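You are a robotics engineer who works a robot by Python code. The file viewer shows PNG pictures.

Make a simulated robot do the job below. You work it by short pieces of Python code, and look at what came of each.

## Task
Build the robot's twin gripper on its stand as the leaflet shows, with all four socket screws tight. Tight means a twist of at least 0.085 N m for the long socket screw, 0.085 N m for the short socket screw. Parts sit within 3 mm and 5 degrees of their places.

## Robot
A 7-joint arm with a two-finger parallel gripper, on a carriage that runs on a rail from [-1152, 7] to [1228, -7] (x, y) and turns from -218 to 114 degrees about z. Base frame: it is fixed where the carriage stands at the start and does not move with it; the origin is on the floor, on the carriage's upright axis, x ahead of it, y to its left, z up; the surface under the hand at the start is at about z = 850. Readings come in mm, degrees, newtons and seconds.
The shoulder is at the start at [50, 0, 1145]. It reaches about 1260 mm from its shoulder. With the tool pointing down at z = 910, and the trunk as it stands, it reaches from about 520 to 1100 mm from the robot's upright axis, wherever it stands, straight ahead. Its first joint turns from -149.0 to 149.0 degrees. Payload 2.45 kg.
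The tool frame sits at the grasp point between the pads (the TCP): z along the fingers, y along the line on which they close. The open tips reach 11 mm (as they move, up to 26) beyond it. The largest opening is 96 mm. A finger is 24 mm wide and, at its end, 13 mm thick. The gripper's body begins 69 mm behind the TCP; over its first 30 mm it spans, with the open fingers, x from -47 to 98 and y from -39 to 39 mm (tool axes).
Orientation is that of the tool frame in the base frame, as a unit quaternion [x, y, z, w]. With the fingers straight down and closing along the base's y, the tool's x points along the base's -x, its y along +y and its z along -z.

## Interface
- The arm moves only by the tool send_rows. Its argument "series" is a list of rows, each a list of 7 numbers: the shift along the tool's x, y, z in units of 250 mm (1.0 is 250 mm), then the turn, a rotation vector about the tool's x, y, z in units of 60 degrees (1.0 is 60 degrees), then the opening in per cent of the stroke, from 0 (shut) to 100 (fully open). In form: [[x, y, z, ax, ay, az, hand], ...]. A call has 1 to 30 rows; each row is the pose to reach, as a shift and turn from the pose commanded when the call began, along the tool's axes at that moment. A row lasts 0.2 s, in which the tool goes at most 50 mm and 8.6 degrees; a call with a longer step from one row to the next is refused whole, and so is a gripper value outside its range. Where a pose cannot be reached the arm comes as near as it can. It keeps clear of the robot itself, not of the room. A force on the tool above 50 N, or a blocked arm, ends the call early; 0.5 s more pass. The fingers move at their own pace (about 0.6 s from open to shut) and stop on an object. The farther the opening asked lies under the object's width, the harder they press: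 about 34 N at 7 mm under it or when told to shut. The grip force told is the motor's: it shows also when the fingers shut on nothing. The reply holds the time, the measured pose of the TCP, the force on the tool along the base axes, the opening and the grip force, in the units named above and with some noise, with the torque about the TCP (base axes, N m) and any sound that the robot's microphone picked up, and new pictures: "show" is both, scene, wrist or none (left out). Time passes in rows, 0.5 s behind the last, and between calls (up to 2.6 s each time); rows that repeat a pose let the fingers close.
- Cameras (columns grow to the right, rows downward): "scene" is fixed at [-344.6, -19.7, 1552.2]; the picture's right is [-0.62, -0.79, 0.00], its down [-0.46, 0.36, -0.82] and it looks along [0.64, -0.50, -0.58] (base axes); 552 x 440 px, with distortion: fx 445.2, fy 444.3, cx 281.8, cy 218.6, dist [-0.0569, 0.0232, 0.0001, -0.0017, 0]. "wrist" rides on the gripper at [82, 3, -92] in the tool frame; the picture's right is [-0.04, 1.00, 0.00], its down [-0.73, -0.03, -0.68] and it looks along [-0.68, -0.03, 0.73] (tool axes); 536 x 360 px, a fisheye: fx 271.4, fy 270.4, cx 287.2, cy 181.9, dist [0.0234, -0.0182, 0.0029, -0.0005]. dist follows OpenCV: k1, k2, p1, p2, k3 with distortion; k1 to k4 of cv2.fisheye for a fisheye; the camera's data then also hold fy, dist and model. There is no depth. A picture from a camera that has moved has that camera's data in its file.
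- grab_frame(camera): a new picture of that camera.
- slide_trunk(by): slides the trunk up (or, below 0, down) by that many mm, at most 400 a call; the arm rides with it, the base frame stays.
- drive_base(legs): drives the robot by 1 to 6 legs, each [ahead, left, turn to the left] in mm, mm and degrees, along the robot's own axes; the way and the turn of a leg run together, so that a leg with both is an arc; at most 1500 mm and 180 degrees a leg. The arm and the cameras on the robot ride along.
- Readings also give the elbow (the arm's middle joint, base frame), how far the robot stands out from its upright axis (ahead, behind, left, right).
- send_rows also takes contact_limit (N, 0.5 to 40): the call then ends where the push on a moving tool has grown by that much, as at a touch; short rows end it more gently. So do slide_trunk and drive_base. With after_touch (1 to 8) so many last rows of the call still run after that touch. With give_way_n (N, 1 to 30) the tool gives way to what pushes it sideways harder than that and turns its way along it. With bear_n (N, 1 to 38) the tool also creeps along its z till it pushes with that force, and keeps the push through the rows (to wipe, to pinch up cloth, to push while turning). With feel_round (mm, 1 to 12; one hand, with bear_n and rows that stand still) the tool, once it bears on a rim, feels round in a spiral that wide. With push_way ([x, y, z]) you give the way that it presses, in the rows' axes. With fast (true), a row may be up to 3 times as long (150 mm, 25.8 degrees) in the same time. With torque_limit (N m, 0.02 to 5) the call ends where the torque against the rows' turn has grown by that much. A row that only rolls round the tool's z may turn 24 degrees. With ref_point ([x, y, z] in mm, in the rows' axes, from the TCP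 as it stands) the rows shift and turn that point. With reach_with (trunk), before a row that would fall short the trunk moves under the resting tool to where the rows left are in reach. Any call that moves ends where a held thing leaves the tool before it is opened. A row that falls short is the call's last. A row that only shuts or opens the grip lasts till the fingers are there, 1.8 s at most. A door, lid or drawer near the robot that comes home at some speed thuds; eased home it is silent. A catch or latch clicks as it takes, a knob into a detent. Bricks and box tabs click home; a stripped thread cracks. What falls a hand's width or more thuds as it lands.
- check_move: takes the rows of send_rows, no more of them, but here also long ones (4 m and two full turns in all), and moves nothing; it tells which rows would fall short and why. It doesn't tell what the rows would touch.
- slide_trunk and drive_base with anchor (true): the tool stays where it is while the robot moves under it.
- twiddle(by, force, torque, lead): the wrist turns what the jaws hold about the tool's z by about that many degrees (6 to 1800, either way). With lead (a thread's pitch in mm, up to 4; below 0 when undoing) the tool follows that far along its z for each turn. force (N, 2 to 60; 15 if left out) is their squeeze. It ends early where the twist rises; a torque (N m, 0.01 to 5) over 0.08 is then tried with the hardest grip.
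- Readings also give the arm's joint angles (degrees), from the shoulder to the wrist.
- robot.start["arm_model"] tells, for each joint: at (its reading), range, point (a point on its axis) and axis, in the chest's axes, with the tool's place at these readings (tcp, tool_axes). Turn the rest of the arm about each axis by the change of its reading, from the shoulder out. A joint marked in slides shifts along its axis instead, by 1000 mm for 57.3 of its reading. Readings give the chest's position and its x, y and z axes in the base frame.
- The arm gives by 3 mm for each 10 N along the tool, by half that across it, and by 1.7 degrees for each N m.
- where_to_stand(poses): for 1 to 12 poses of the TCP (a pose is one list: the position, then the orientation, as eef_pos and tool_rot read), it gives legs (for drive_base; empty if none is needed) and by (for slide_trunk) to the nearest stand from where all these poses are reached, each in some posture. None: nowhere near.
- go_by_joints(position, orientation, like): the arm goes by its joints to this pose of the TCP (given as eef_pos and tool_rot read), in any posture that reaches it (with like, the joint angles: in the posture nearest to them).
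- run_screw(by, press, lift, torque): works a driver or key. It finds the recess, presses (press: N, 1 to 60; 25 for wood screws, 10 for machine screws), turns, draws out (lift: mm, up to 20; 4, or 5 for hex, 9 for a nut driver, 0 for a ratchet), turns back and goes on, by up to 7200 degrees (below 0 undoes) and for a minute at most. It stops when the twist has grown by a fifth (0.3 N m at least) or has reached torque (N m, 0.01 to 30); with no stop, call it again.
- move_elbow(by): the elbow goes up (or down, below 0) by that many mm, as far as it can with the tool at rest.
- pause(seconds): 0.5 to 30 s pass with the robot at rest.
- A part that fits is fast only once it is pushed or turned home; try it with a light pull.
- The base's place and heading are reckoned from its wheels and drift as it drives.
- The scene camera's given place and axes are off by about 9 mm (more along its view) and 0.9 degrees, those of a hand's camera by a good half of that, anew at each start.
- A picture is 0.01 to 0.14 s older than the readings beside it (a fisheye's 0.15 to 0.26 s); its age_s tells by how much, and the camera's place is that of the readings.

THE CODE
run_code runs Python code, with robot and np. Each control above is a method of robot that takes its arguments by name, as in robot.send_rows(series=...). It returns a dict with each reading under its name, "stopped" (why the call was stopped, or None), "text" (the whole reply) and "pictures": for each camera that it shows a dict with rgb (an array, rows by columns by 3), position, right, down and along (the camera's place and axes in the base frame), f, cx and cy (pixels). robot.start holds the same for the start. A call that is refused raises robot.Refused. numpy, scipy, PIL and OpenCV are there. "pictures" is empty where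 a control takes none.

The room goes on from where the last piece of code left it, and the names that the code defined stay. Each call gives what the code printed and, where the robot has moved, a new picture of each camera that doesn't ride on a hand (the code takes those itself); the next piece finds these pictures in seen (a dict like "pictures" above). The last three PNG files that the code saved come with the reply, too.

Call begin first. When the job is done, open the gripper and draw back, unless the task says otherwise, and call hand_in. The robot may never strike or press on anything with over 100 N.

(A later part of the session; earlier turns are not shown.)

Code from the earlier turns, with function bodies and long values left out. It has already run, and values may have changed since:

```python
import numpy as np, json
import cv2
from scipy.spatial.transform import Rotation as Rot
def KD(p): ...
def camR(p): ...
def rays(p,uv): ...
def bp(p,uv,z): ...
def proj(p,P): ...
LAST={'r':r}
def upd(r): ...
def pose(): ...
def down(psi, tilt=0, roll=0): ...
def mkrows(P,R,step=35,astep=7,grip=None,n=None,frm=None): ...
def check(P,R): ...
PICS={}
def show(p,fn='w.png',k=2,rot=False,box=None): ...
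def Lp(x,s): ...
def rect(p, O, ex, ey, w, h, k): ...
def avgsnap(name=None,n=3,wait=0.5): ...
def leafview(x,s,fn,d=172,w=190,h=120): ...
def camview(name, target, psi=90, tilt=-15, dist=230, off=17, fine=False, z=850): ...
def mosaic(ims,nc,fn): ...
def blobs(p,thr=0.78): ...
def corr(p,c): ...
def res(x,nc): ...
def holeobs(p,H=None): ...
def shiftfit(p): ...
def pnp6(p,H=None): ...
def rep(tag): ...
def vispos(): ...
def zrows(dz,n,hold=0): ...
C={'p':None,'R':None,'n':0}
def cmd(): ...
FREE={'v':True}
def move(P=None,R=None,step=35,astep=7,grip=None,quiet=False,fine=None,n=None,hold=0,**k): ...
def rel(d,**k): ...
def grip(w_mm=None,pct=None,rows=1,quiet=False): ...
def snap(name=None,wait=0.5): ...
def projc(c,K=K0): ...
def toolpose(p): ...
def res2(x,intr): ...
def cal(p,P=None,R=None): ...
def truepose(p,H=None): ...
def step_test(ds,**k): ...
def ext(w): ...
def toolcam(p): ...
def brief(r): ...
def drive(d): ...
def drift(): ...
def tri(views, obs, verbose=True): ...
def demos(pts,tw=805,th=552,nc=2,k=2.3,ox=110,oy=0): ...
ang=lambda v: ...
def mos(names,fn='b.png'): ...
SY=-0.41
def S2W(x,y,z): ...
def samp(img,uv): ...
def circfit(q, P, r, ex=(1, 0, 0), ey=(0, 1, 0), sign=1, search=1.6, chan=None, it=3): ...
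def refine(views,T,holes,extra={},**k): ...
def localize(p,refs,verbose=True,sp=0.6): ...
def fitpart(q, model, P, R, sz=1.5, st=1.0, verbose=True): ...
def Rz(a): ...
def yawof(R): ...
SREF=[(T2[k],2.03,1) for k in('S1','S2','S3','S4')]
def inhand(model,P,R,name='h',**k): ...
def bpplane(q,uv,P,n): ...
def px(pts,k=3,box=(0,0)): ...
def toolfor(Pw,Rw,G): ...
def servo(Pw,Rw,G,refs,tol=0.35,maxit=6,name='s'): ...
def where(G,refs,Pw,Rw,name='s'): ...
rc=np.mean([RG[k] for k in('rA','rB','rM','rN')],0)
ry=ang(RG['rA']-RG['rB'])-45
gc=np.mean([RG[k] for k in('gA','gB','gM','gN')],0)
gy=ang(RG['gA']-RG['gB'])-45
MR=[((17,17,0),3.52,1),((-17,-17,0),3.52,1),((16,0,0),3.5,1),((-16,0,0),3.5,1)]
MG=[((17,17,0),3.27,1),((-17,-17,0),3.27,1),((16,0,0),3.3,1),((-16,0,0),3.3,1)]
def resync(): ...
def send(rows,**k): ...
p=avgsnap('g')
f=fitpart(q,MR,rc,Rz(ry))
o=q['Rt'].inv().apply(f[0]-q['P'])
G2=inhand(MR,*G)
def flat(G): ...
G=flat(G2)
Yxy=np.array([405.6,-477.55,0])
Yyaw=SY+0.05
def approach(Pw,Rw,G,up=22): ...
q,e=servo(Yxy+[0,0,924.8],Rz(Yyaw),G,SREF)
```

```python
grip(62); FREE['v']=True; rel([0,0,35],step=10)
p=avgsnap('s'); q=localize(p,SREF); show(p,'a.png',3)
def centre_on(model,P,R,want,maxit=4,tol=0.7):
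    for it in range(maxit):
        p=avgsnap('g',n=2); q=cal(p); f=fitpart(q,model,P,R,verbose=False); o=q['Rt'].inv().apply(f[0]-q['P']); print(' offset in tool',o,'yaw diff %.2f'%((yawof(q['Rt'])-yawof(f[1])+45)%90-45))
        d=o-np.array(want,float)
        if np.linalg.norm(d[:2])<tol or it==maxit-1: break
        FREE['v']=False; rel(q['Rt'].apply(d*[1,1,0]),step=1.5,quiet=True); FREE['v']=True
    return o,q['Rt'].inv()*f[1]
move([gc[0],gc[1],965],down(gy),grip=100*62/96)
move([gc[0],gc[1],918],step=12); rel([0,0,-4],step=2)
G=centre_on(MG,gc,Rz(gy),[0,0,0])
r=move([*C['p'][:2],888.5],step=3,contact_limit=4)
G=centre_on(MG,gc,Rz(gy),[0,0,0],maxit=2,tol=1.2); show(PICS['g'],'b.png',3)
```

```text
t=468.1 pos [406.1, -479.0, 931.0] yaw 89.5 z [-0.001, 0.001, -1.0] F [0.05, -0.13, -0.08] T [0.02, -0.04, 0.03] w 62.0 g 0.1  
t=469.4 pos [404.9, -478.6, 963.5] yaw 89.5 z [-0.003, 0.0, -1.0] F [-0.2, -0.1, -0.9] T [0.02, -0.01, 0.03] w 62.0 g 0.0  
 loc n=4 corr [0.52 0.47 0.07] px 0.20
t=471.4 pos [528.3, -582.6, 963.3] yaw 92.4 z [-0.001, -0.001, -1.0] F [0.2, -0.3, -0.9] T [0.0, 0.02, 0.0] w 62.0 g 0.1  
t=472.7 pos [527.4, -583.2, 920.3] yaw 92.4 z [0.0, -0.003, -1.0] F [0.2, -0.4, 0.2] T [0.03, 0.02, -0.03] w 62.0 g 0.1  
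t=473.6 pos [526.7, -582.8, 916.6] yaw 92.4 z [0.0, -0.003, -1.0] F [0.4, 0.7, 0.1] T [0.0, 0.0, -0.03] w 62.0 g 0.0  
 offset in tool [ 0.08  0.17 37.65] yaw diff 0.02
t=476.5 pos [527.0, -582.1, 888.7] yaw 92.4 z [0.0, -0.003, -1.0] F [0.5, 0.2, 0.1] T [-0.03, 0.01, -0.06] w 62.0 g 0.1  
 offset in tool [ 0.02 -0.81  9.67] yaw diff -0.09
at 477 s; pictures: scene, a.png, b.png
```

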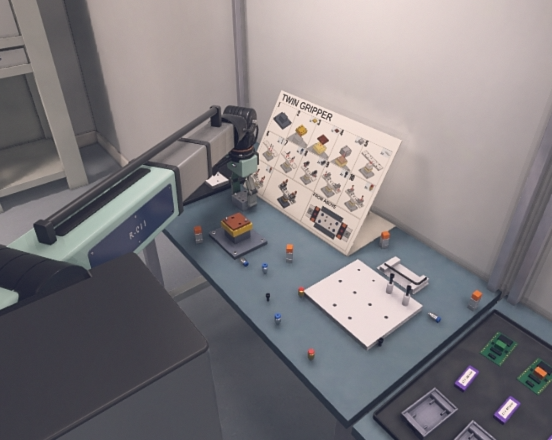

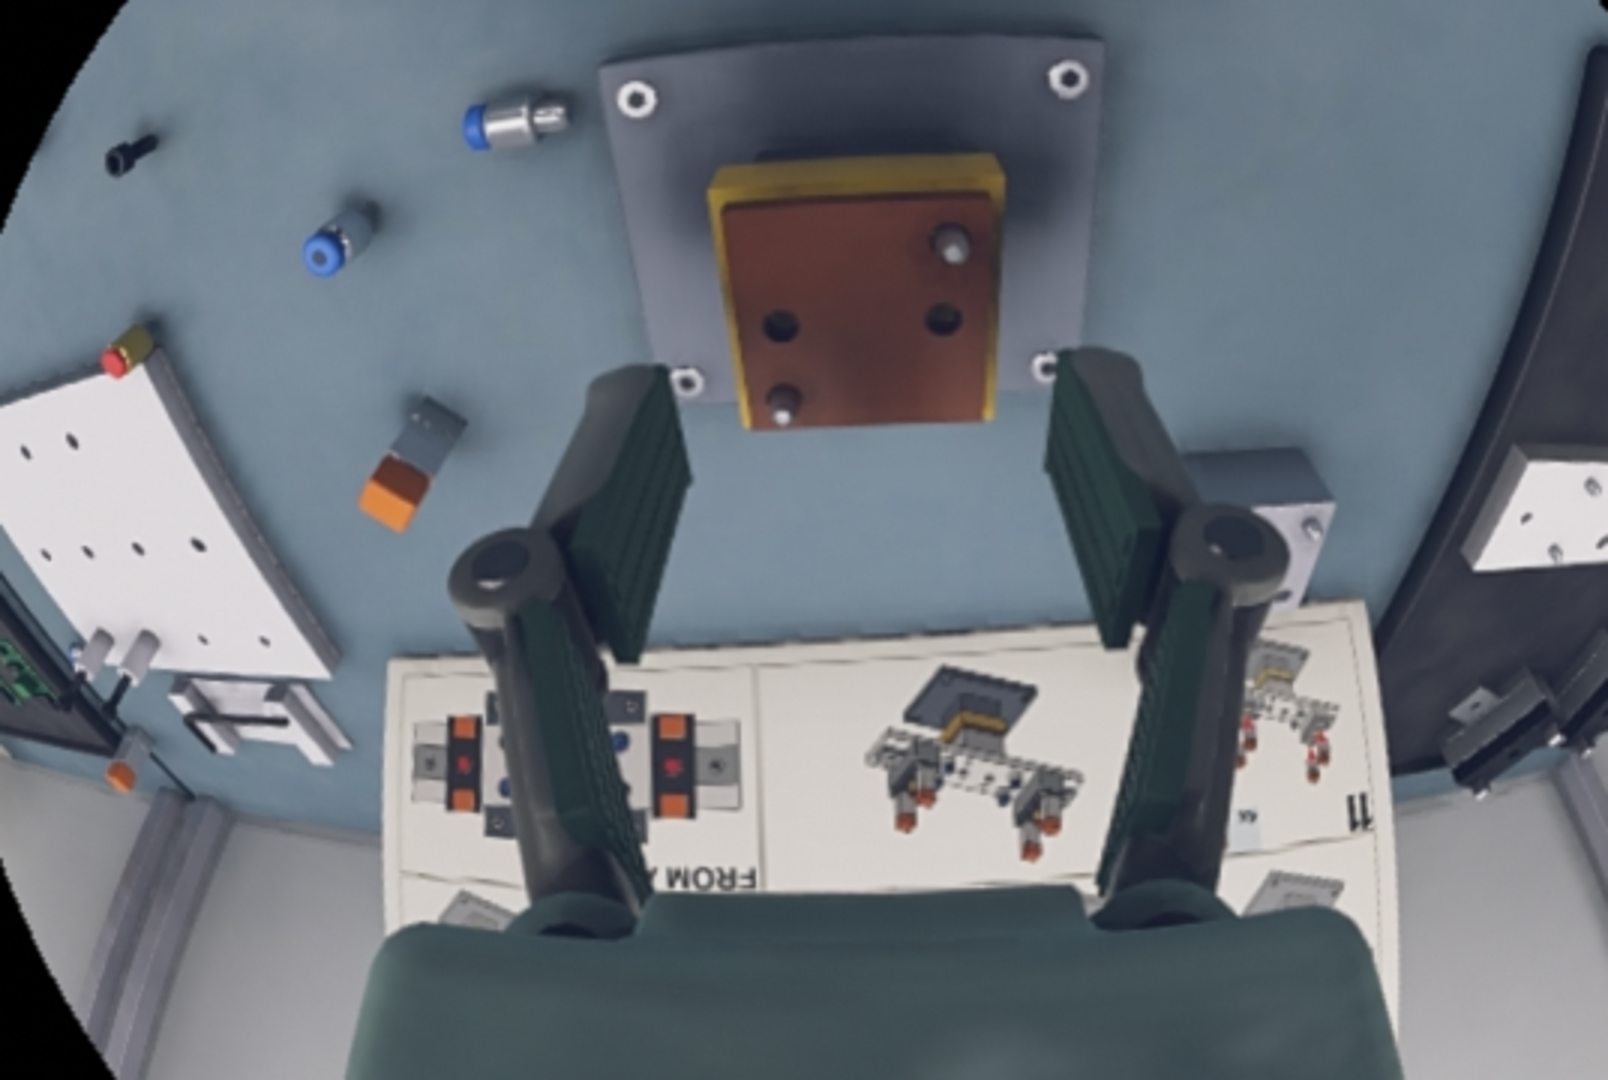

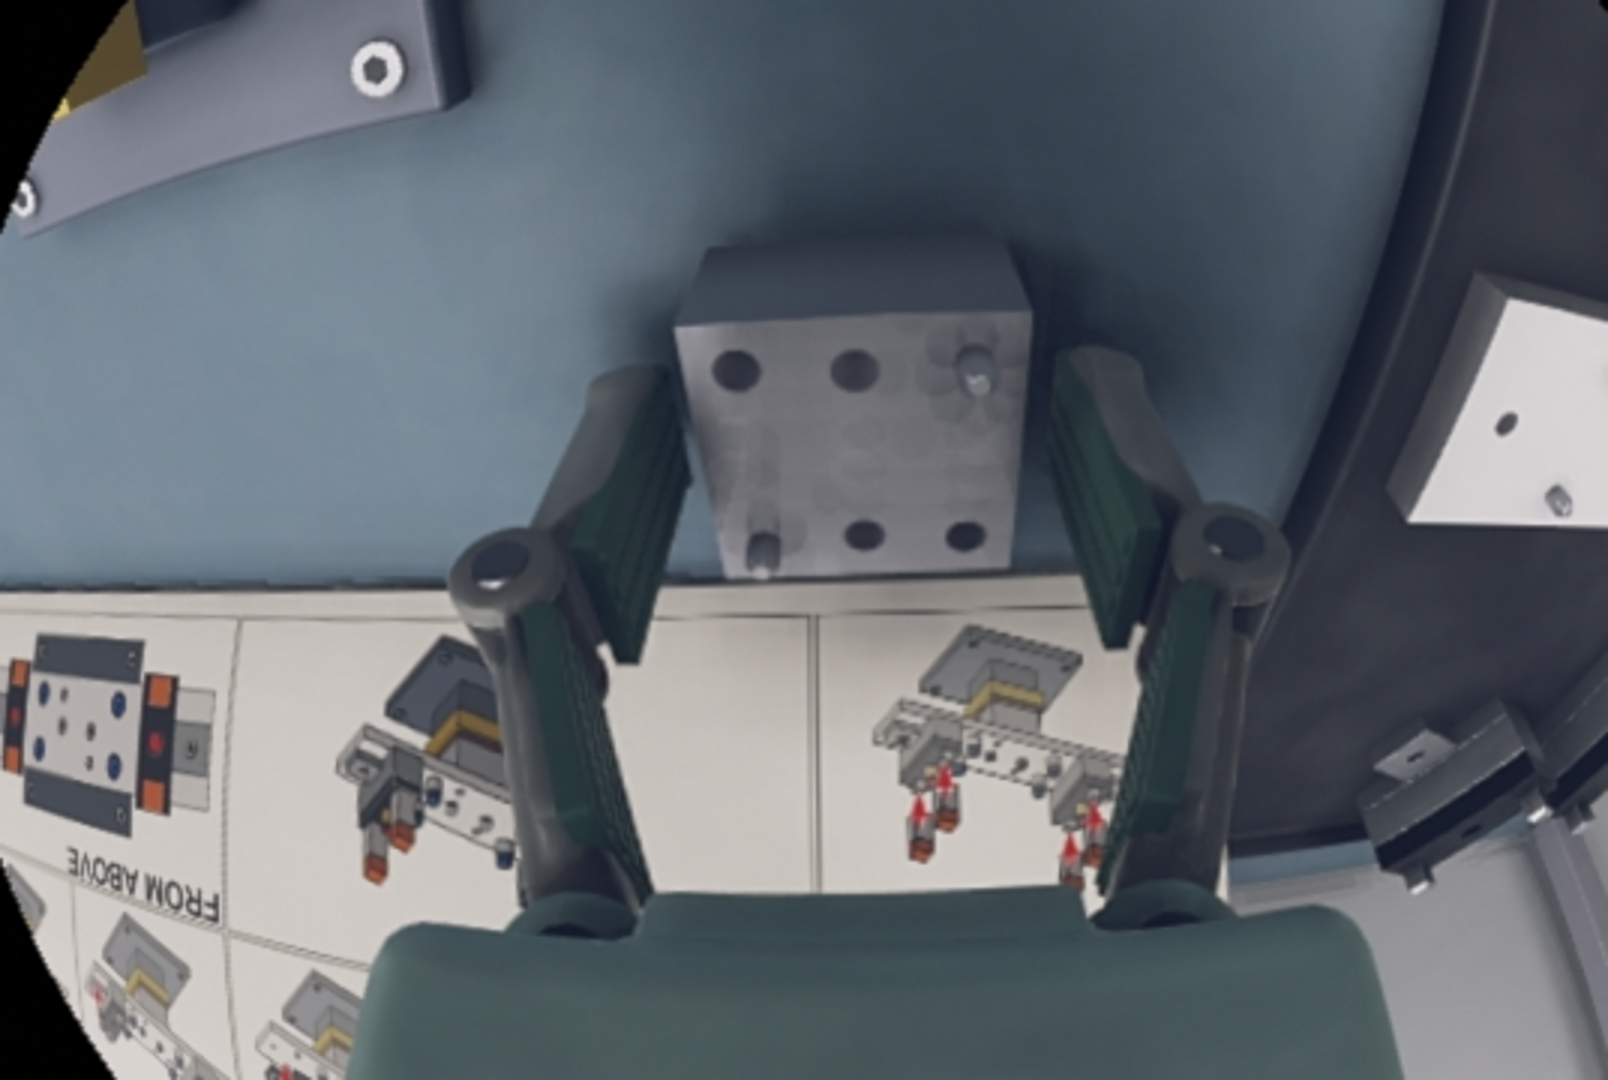

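```python
grip(55); grip(pct=0,rows=2)
rel([0,0,8],step=3); rel([0,0,70],step=15)
G2=inhand(MG,*G); G=flat(G2)
print(bpplane(toolcam(PICS['h']),px([(713,248),(1008,239)]),[25+G2[0][0],0,0],[1,0,0]))
approach(Yxy+[0,0,949.6],Rz(Yyaw+180),G)
q,e=servo(Yxy+[0,0,949.6],Rz(Yyaw+180),G,SREF); show(PICS['s'],'a.png',3)
```

```text
t=477.6 pos [527.0, -582.1, 888.8] yaw 92.4 z [0.0, -0.003, -1.0] F [0.03, 0.0, 0.02] T [0.02, -0.01, -0.04] w 55.2 g 0.1  
t=478.3 pos [527.4, -582.4, 888.9] yaw 92.4 z [0.0, -0.003, -1.0] F [-0.22, 0.05, 0.39] T [0.01, -0.05, 0.0] w 50.2 g 33.4  
t=479.5 pos [528.3, -583.0, 897.6] yaw 92.4 z [0.0, -0.003, -1.0] F [0.1, 0.3, -3.1] T [0.02, 0.05, 0.04] w 50.2 g 33.7  
t=480.9 pos [528.6, -585.4, 966.9] yaw 92.4 z [0.0, -0.003, -1.0] F [0.2, 0.1, -2.4] T [-0.04, 0.0, 0.01] w 50.2 g 33.6  
 fit n=4 P [ 0.01 -0.01  9.78] d [-0.02 -0.8  -0.11] rot [-0.11  0.02 -0.06] px 0.04
[[ 25.01 -24.36  38.36]
 [ 25.01  24.99  36.75]]
t=487.9 pos [404.2, -477.1, 958.9] yaw 179.9 z [0.004, 0.004, -1.0] F [0.2, -0.2, -2.0] T [-0.01, 0.02, -0.01] w 50.2 g 33.8  
 loc n=2 corr [ 0.78 -0.48  0.17] px 0.02
 err [-0.02  0.51 -0.2 ] [-0.18  0.21 -0.32]
 loc n=2 corr [-0.19  0.02  0.19] px 0.08
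 err [-0.58  0.03 -0.08] [ 0.21 -0.21  0.2 ]
 loc n=2 corr [0.43 0.04 0.35] px 0.03
 err [0.88 0.31 0.4 ] [-0.19  0.16  0.24]
 loc n=2 corr [-0.45 -0.4   0.11] px 0.05
 err [ 0.14 -0.4   0.29] [ 0.16 -0.17 -0.28]
 loc n=2 corr [0.01 0.16 0.5 ] px 0.19
 err [-0.82  0.27  0.45] [-0.    0.05  0.06]
 loc n=2 corr [0.73 1.02 0.68] px 0.07
 err [-0.06 -0.36  0.16] [-0.04  0.1   0.03]
at 494 s; pictures: scene, a.png
```

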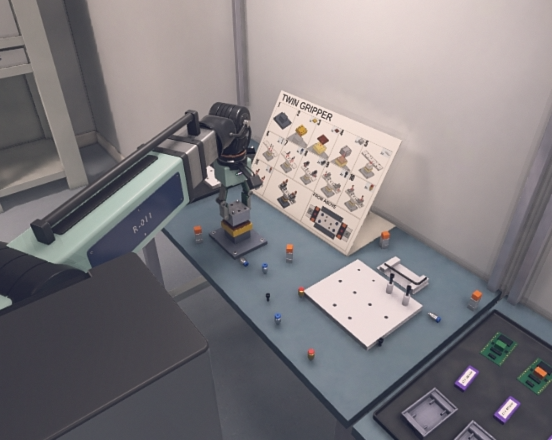

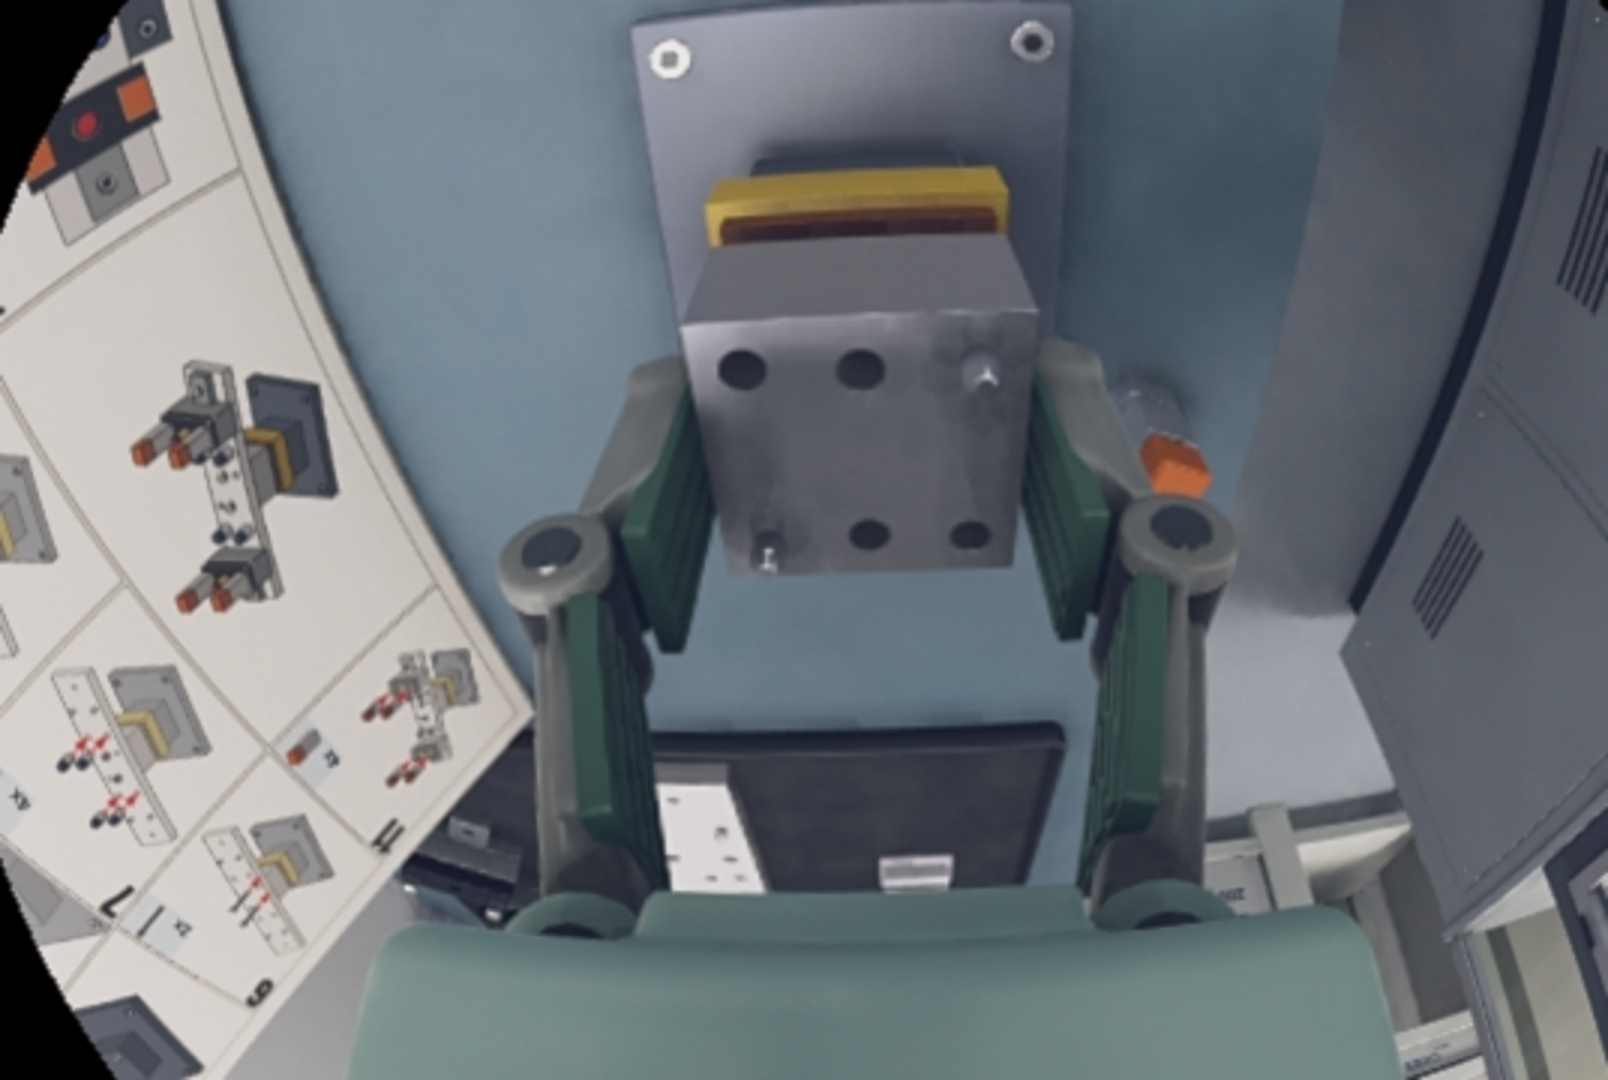

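```python
FREE['v']=False
r=rel([0,0,-15],step=1.5,contact_limit=8)
where(inhand(MG,*G),SREF,Yxy+[0,0,938.5],Rz(SY+180))
r=rel([0,0,-4],step=1,contact_limit=14)
where(inhand(MG,*G),SREF,Yxy+[0,0,938.5],Rz(SY+180)); show(PICS['s'],'a.png',3)
```

```text
t=496.7 pos [405.5, -476.2, 952.0] yaw 179.5 z [0.002, -0.002, -1.0] F [1.5, -0.3, 0.2] T [-0.03, -0.03, 0.01] w 50.2 g 33.6 STOP:stopped in row 10: touch 
 fit n=4 P [-0.07  0.    9.99] d [-0.08 -0.01 -0.21] rot [0.11 0.15 0.02] px 0.02
 loc n=3 corr [ 0.08  0.5  -0.45] px 1.87
 part-target [0.3  1.15 1.71] rot [-0.18 -0.18  0.14] F [0.6, -0.32, 0.1] T [-0.05, -0.02, 0.01]
t=498.8 pos [405.2, -476.6, 951.9] yaw 179.5 z [0.002, -0.002, -1.0] F [0.8, -0.8, 11.2] T [0.02, 0.0, 0.0] w 50.2 g 32.9  
 fit n=4 P [-0.04  0.    9.93] d [-0.04 -0.01 -0.16] rot [ 0.17  0.12 -0.  ] px 0.03
 loc n=2 corr [ 0.1   0.28 -0.07] px 0.01
 part-target [-0.06  0.51  2.11] rot [-0.22 -0.19 -0.01] F [0.44, -0.52, 11.36] T [0.01, -0.03, -0.02]
at 500 s; pictures: scene, a.png
```

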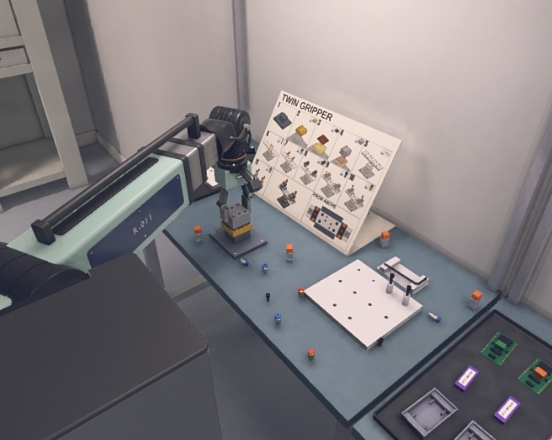

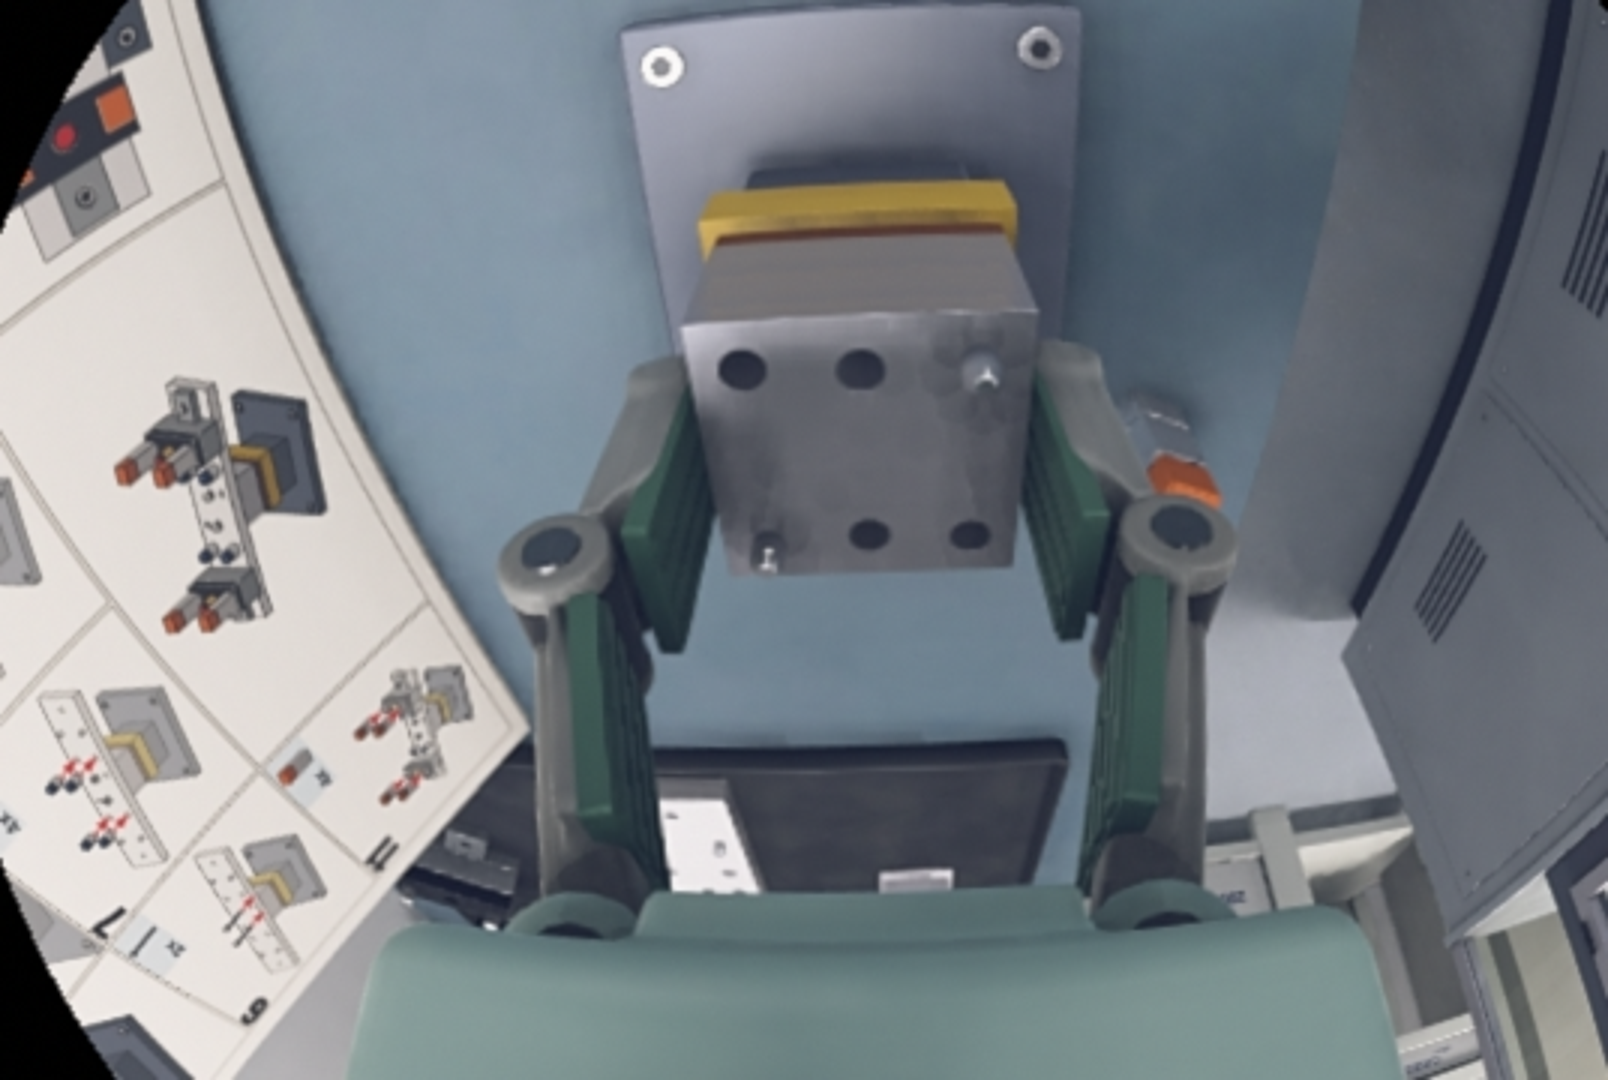

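```python
rel([0,0,3.3],step=2); grip(64); FREE['v']=True; rel([0,0,30],step=10); grip(96)
move([405,-478,1000],down(90))
p=avgsnap('s'); q=localize(p,SREF); GP=fitpart(q,MG,Yxy+[0,0,940.5],Rz(SY))
p=camview('side',(405,-455,915),psi=90,tilt=35,dist=185,off=8); show(p,'a.png',5,True,box=(150,40,430,240))
p=avgsnap('s'); 
```

```text
t=500.3 pos [405.2, -476.6, 951.9] yaw 179.5 z [0.002, -0.002, -1.0] F [0.1, 0.7, 3.4] T [-0.05, -0.01, 0.03] w 50.2 g 33.7  
t=501.5 pos [405.2, -476.6, 952.1] yaw 179.5 z [0.002, -0.002, -1.0] F [-0.42, 0.06, -0.02] T [0.02, 0.01, 0.02] w 64.4 g 0.0  
t=502.8 pos [406.7, -477.5, 979.0] yaw 179.5 z [0.002, -0.002, -1.0] F [0.1, -0.1, 0.0] T [-0.01, -0.02, -0.03] w 64.4 g 0.1  
t=503.5 pos [406.7, -477.5, 979.0] yaw 179.5 z [0.002, -0.002, -1.0] F [0.17, -0.04, 0.27] T [-0.01, 0.02, 0.01] w 96.0 g 0.1  
t=506.6 pos [405.8, -477.5, 1000.5] yaw 90.1 z [-0.001, -0.001, -1.0] F [-0.1, -0.1, -0.4] T [0.01, 0.01, 0.01] w 96.0 g 0.0  
 loc n=4 corr [-0.54  0.24  0.36] px 0.06
 fit n=4 P [ 405.43 -477.02  940.81] d [-0.17  0.53  0.31] rot [-0.13 -0.07 -0.05] px 0.09
side [ 403.2 -447.8  981.3]
at 509 s; pictures: scene, a.png
```

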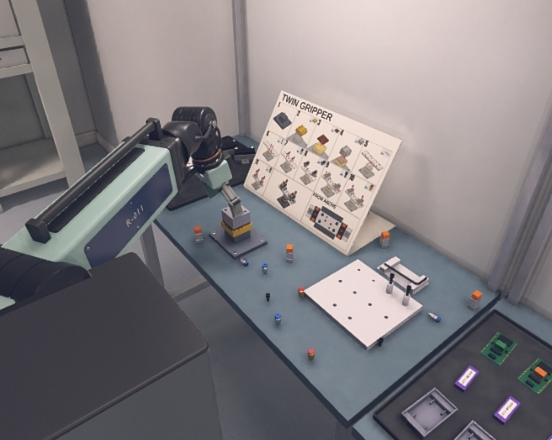

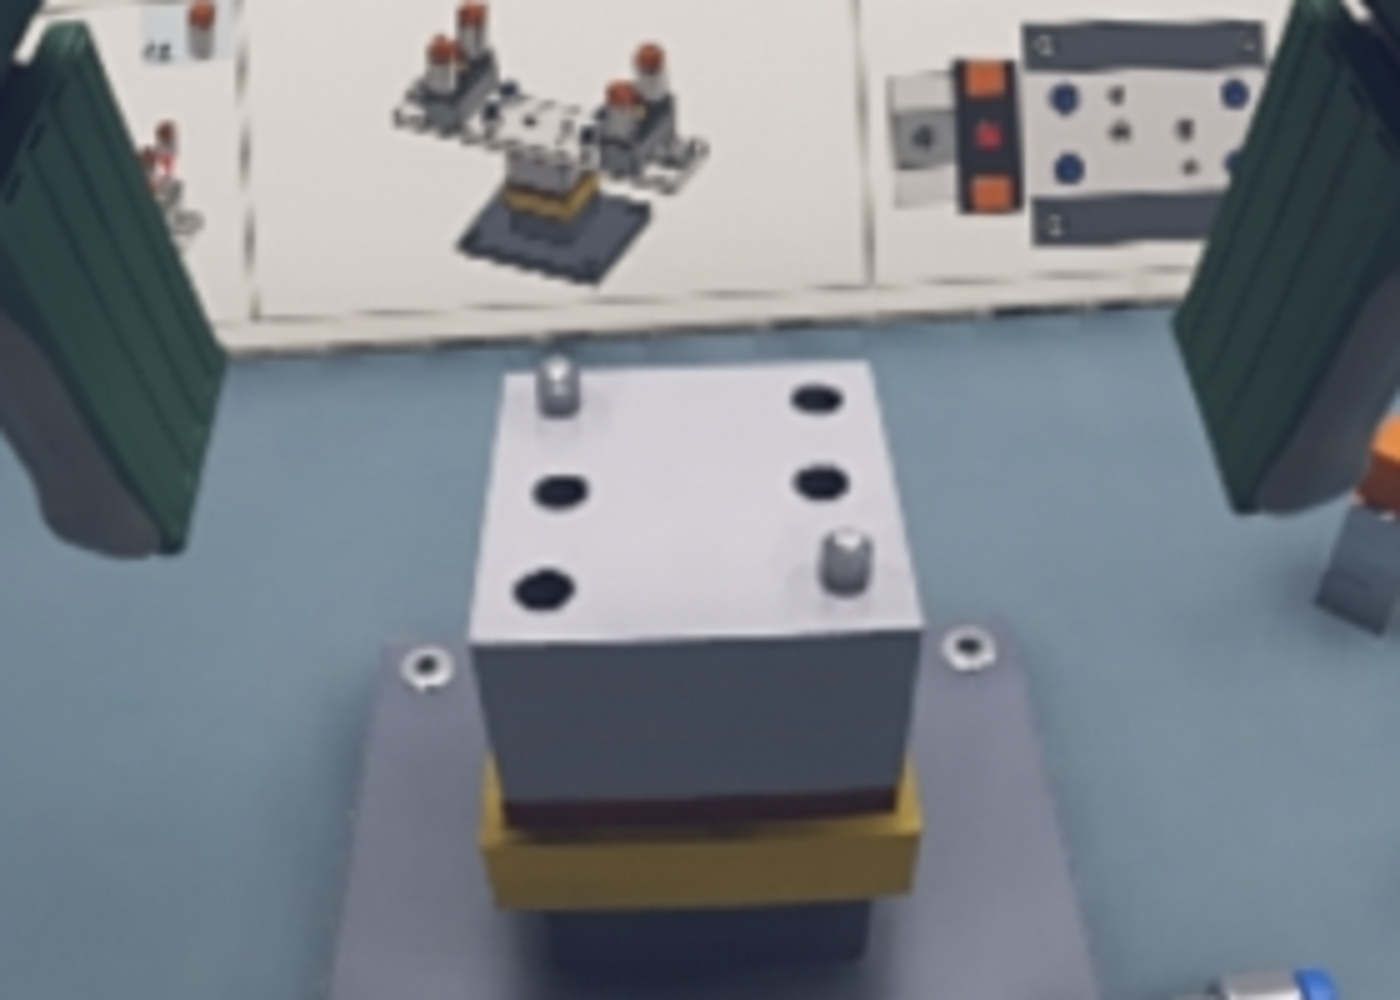

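```python
move([450,-470,1020],down(90),quiet=True); move([700,-540,1000],quiet=True)
for i,(ps,ti,di) in enumerate([(90,-10,215),(125,-5,225),(165,-12,250),(60,5,225)]):
    camview('be%d'%i,(782,-572,866),psi=ps,tilt=ti,dist=di,off=15)
def mos2(names,fn='b.png',k=1.8,box=(40,0,490,250)):
    mosaic([cv2.resize(PICS[n]['rgb'][box[1]:box[3],box[0]:box[2]],None,fx=k,fy=k,interpolation=cv2.INTER_CUBIC) for n in names],2,fn)
mos2(['be%d'%i for i in range(4)])
p=PICS['be0']; b=blobs(p); print(np.c_[bp(cal(p),b[:,:2],866),b[:,2]])
```

```text
be0 [ 778.6 -570.   966.5]
be1 [ 772.8 -562.1  974.3]
be2 [ 772.3 -572.8  998.2]
be3 [ 795.5 -543.2  970.6]
[[  811.34  -564.59   866.      92.69]
 [  752.66  -563.29   866.      62.62]
 [  727.71  -564.06   866.      86.  ]
 [  785.35  -580.23   866.      58.88]
 [  753.53  -580.1    866.      56.75]
 [  662.92  -579.54   866.      32.5 ]
 [  811.13  -596.39   866.      79.  ]
 [  786.2   -597.29   866.      52.56]
 [  727.52  -595.8    866.      74.81]
 [  313.21  -904.33   866.       9.06]
 [ -149.69 -1123.36   866.       7.75]]
at 523 s; pictures: scene, b.png
```

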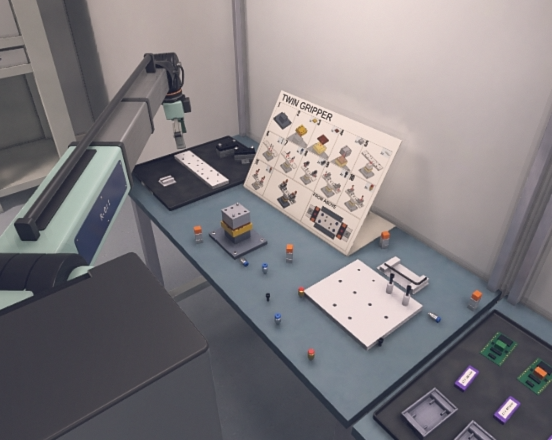

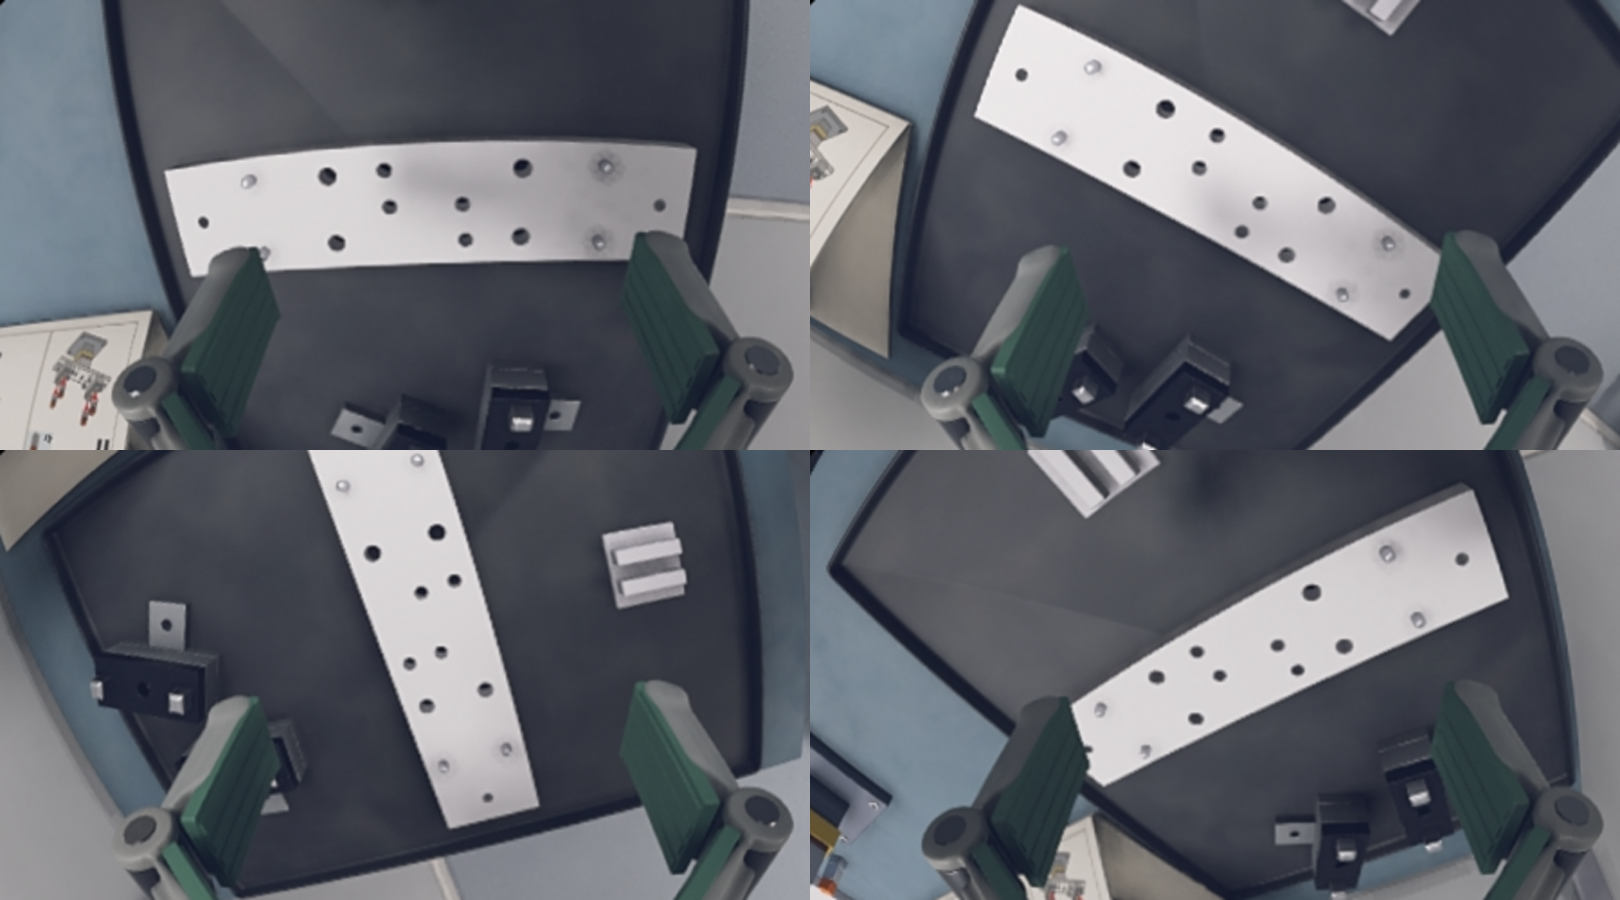

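```python
ob={'F-+':[(327,176),(1165,109),(436,532),(1157,677)],'F--':[(337,243),(1132,168),(372,553),(1196,718)],'F++':[(522,168),(1326,205),(485,689),(1312,592)],'F+-':[(520,236),(1286,255),(427,706),(1344,646)],
'D-':[(384,170),(1217,135),(454,580),(1197,652)],'D+':[(465,239),(1242,231),(409,663),(1298,670)],'L-':[(389,207),(1199,168),(421,593),(1220,675)],'L+':[(462,204),(1260,203),(441,652),(1277,645)],
'E-':[(203,222),(1021,74)],'E+':[(659,205),(1405,294),(488,798),(1462,559)],
'p-+':[(247,183),(1092,68),(417,461),(1100,711)],'p--':[(1058,140),(342,487),(1145,753)],'p++':[(607,167),(1390,245),(507,751),(1387,555)],'p+-':[(600,244),(1343,297),(443,768),(1419,622)],
'c-+':[(165,171),(1018,6)],'c--':[(192,276),(975,116),(1106,786)],'c++':[(696,149),(539,805),(1472,490)],'c+-':[(1391,340),(449,828),(1508,597)]}
ob={k:demos(v,810,450,2,1.8,40,0) for k,v in ob.items()}; vs=[PICS['be%d'%i] for i in range(4)]
B=tri(vs,ob,False); hs={'F-+':4,'F--':4,'F++':4,'F+-':4,'D-':3.3,'D+':3.3,'L-':3.3,'L+':3.3,'E-':2.8,'E+':2.8}
B=refine(vs,B,hs,{k:v for k,v in ob.items() if k not in hs})
bc=np.mean([B[k] for k in('F-+','F--','F++','F+-','D-','D+','L-','L+')],0); by=ang(B['F++']+B['F+-']-B['F-+']-B['F--']); print('beam',bc,by,ang(B['E+']-B['E-']))
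for k in B:
    if k!='_q': print(k,Rz(-by).apply(B[k]-bc))
```

```text
F-+ dia [7.89 7.96 7.69 7.66]
F-- dia [7.92 7.87 7.74 7.85]
F++ dia [8.14 8.19 7.82 7.94]
F+- dia [8.03 8.06 7.9  7.96]
D- dia [6.39 6.28 5.99 6.05]
D+ dia [6.32 6.41 6.38 6.09]
L- dia [6.44 6.5  5.94 6.14]
L+ dia [6.51 6.39 6.34 6.04]
E- dia [5.59 5.71 4.94]
E+ dia [5.87 5.56 5.67 5.93]
p-+ [ 692.68 -561.59  870.45] max px err 0.39
p-- [ 692.51 -597.34  870.56] max px err 0.18
p++ [ 847.32 -562.18  870.69] max px err 0.31
p+- [ 847.41 -598.58  870.31] max px err 0.16
c-+ [ 648.76 -551.76  865.68] max px err 0.31
c-- [ 648.53 -607.44  865.81] max px err 0.93
c++ [ 891.17 -552.99  866.12] max px err 0.29
c+- [ 891.37 -608.75  865.66] max px err 0.29
F-+ [ 727.84 -563.87  865.64] max px err 0.22
F-- [ 727.59 -595.79  865.55] max px err 0.12
F++ [ 811.59 -564.51  865.66] max px err 0.09
F+- [ 811.39 -596.44  865.45] max px err 0.06
D- [ 752.7  -563.06  865.65] max px err 0.18
D+ [ 786.4  -597.29  865.35] max px err 0.07
L- [ 753.6  -580.07  865.55] max px err 0.18
L+ [ 785.47 -580.25  865.48] max px err 0.10
E- [ 663.28 -579.24  866.03] max px err 0.11
E+ [ 876.37 -580.87  865.52] max px err 0.25
beam [ 769.57 -580.16  865.54] -0.4441485295186005 -0.4401517208281275
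p-+ [-77.03  17.97   4.91]
p-- [-76.93 -17.78   5.02]
p++ [77.61 18.59  5.15]
p+- [ 77.97 -17.81   4.77]
c-+ [-121.02   27.47    0.14]
c-- [-120.82  -28.22    0.27]
c++ [121.38  28.11   0.58]
c+- [122.01 -27.64   0.12]
F-+ [-41.86  15.97   0.1 ]
F-- [-41.86 -15.95   0.01]
F++ [41.9  15.98  0.12]
F+- [ 41.95 -15.96  -0.09]
D- [-17.01  16.97   0.11]
D+ [ 16.96 -17.    -0.19]
L- [-15.97  -0.03   0.01]
L+ [15.9   0.03 -0.06]
E- [-106.3     0.1     0.49]
E+ [106.8    0.11  -0.02]
at 523 s; pictures: none, as the robot has not moved
```

```python
MB=[((sx*41.9,sy*15.97,0),3.97,1) for sx in(-1,1) for sy in(-1,1)]+[((-17,17,0),3.15,1),((17,-17,0),3.15,1),((-15.95,0,0),3.2,1),((15.95,0,0),3.2,1)]
move([bc[0],bc[1],950],down(180+by),grip=100*68/96)
move([bc[0],bc[1],900],step=12); rel([0,0,-4],step=2)
G=centre_on(MB,bc,Rz(by),[0,0,0])
r=move([*C['p'][:2],879.3],step=3,contact_limit=4)
G=centre_on(MB,bc,Rz(by),[0,0,0],maxit=2,tol=1.2)
grip(60); grip(pct=0,rows=2)
G1=inhand(MB,*G)
rel([0,0,8],step=3); rel([0,0,40],step=10)
G2=inhand(MB,*G); show(PICS['h'],'a.png',3)
```

```text
t=526.8 pos [769.8, -578.8, 951.2] yaw 179.7 z [-0.0, -0.004, -1.0] F [-0.1, -0.4, -0.7] T [-0.04, 0.01, 0.03] w 68.2 g 0.1  
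t=528.3 pos [769.9, -581.8, 898.5] yaw 179.7 z [0.002, -0.004, -1.0] F [0.4, -0.6, -0.3] T [-0.01, 0.01, 0.0] w 68.2 g 0.1  
t=529.0 pos [769.7, -580.5, 896.0] yaw 179.7 z [0.002, -0.004, -1.0] F [-0.1, 0.7, 0.1] T [-0.02, 0.0, -0.01] w 68.2 g 0.1  
 offset in tool [ 0.9   0.95 30.31] yaw diff 0.05
 offset in tool [ 0.07  0.33 30.29] yaw diff 0.04
t=532.0 pos [770.0, -579.1, 879.9] yaw 179.7 z [0.002, -0.004, -1.0] F [0.4, 0.5, 0.1] T [0.02, 0.02, -0.01] w 68.2 g 0.1  
 offset in tool [-0.02  0.33 13.57] yaw diff 0.04
t=533.1 pos [769.9, -579.1, 880.0] yaw 179.7 z [0.002, -0.004, -1.0] F [0.11, -0.31, 0.07] T [0.02, -0.01, 0.02] w 59.8 g 0.0  
t=533.9 pos [769.8, -579.2, 880.1] yaw 179.7 z [0.002, -0.004, -1.0] F [0.24, 0.06, 0.06] T [-0.06, 0.06, 0.0] w 56.1 g 33.9  
 fit n=7 P [-0.09 -0.   13.78] d [ 0.07 -0.33 -0.2 ] rot [-0.01  0.02  0.01] px 0.09
t=535.6 pos [769.7, -580.1, 884.6] yaw 179.7 z [0.002, -0.004, -1.0] F [0.4, -0.2, -2.3] T [-0.01, 0.0, 0.0] w 56.1 g 33.9  
t=536.9 pos [769.0, -580.3, 926.2] yaw 179.7 z [0.002, -0.004, -1.0] F [-0.6, 0.3, -2.3] T [-0.02, 0.01, 0.03] w 56.1 g 33.3  
 fit n=8 P [-0.1  -0.01 13.79] d [ 0.08 -0.34 -0.21] rot [-0.03  0.02 -0.  ] px 0.12
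at 537 s; pictures: scene, a.png
```

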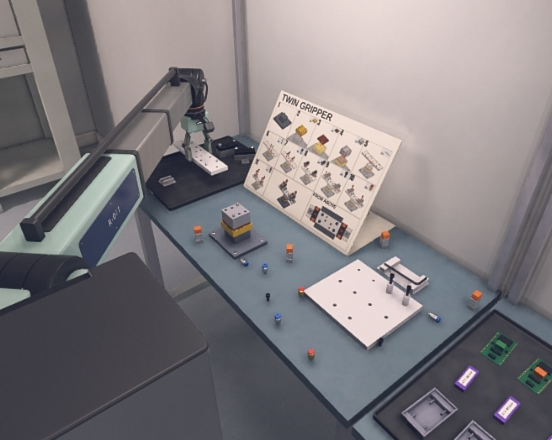

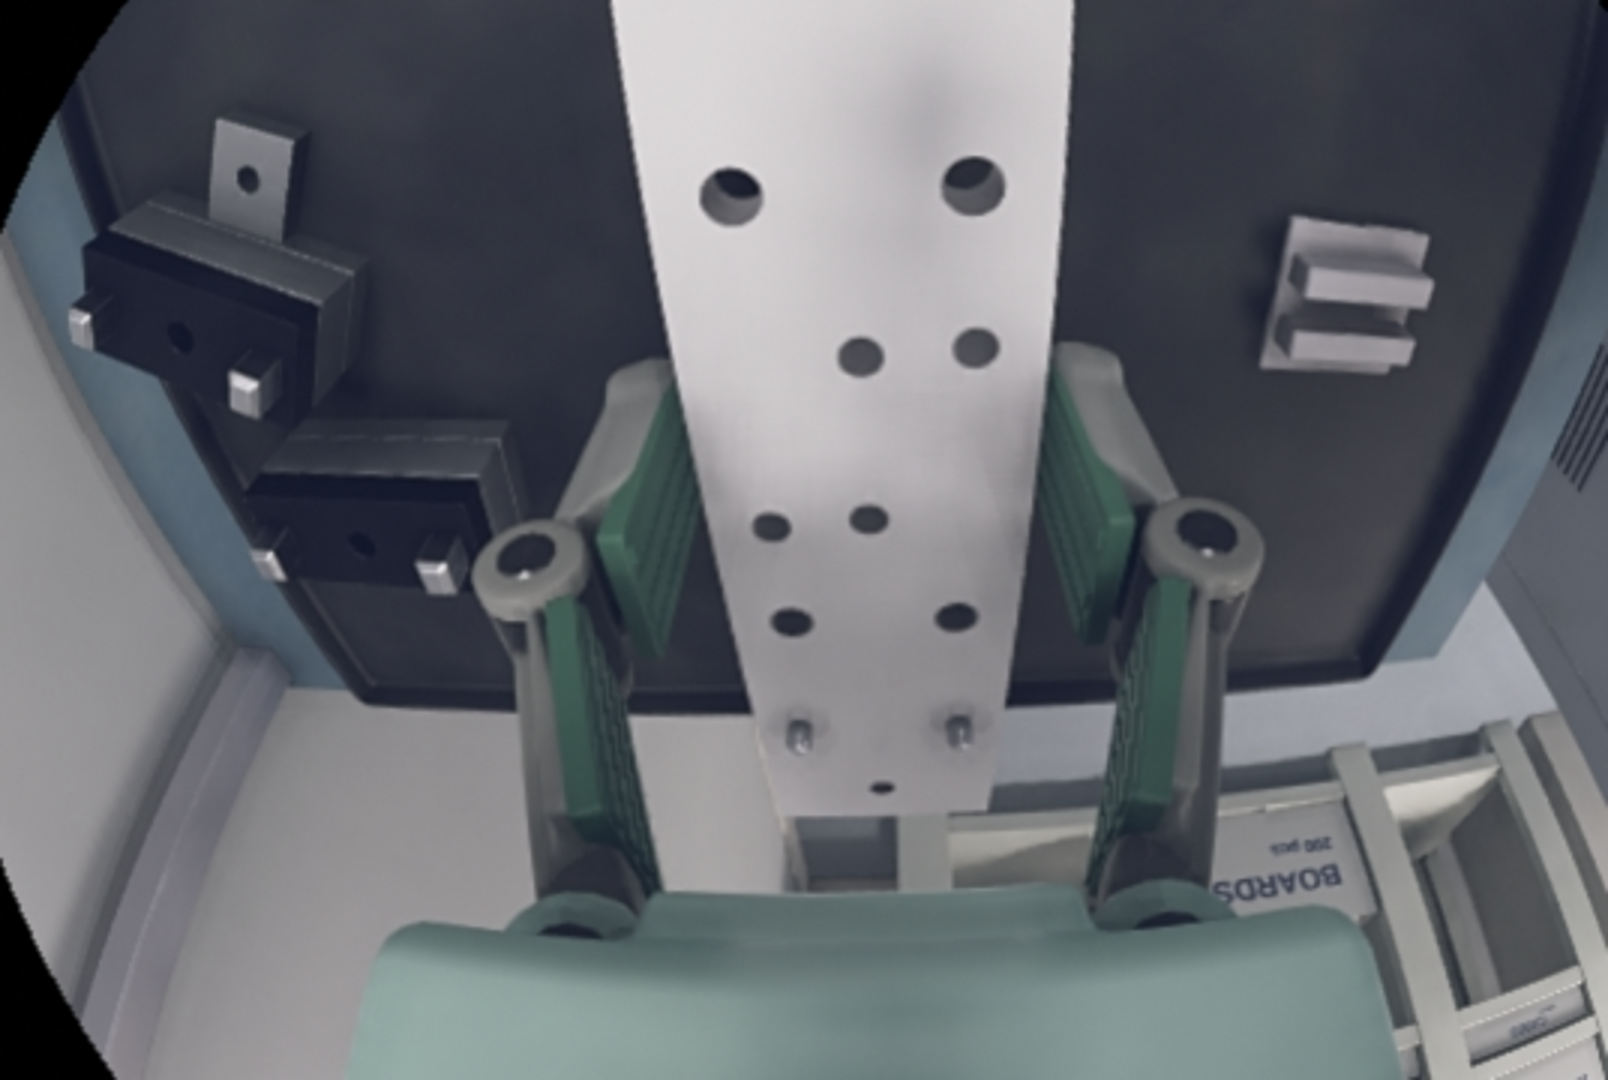

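```python
G=flat(G2); Gxy=np.array([405.45,-477.15,0])
def servo_read(Pw,Rw,G,rounds=3,tol=0.45):
    FREE['v']=False; Pt,Rt=toolfor(Pw,Rw,G)
    for rd in range(rounds):
        E=[];A=[]
        for dz in (0,3,-3,3,-3):
            if dz: rel([0,0,dz],step=1.5,quiet=True)
            p=avgsnap('s',n=1); P,R=toolpose(p); E.append(np.array(Pw)-(P+R.apply(G[0]))); A.append(np.degrees((Rt*R.inv()).as_rotvec()))
        E=np.array(E); e=E.mean(0); a=np.mean(A,0); print(' err',e[:2],'sd',E.std(0)[:2],'z',E[-1,2],'rot',a)
        if np.linalg.norm(e[:2])<tol and abs(a[2])<0.3 or rd==rounds-1: break
        move(C['p']+0.9*e*[1,1,0],Rz(a[2] if abs(a[2])>0.2 else 0)*C['R'],quiet=True)
    FREE['v']=True
move([*C['p'][:2],1005],step=15,quiet=True)
approach(Gxy+[0,0,961],Rz(SY),G)
servo_read(Gxy+[0,0,961],Rz(SY),G); G2=inhand(MB,*G); show(PICS['h'],'a.png',3)
```

```text
t=544.6 pos [404.9, -476.5, 976.7] yaw 179.7 z [-0.004, 0.002, -1.0] F [1.6, 0.7, -3.1] T [0.02, 0.01, 0.01] w 56.1 g 33.8  
 err [-0.35 -0.66] sd [0.2  0.29] z -0.8823619930813038 rot [-0.1  -0.19  0.  ]
 err [-0.36 -0.02] sd [0.62 0.5 ] z -1.0556677048157326 rot [-0.08 -0.18 -0.02]
 fit n=8 P [-0.09 -0.02 13.78] d [-0.01 -0.01  0.01] rot [ 0.28  0.02 -0.02] px 0.13
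at 557 s; pictures: scene, a.png
```

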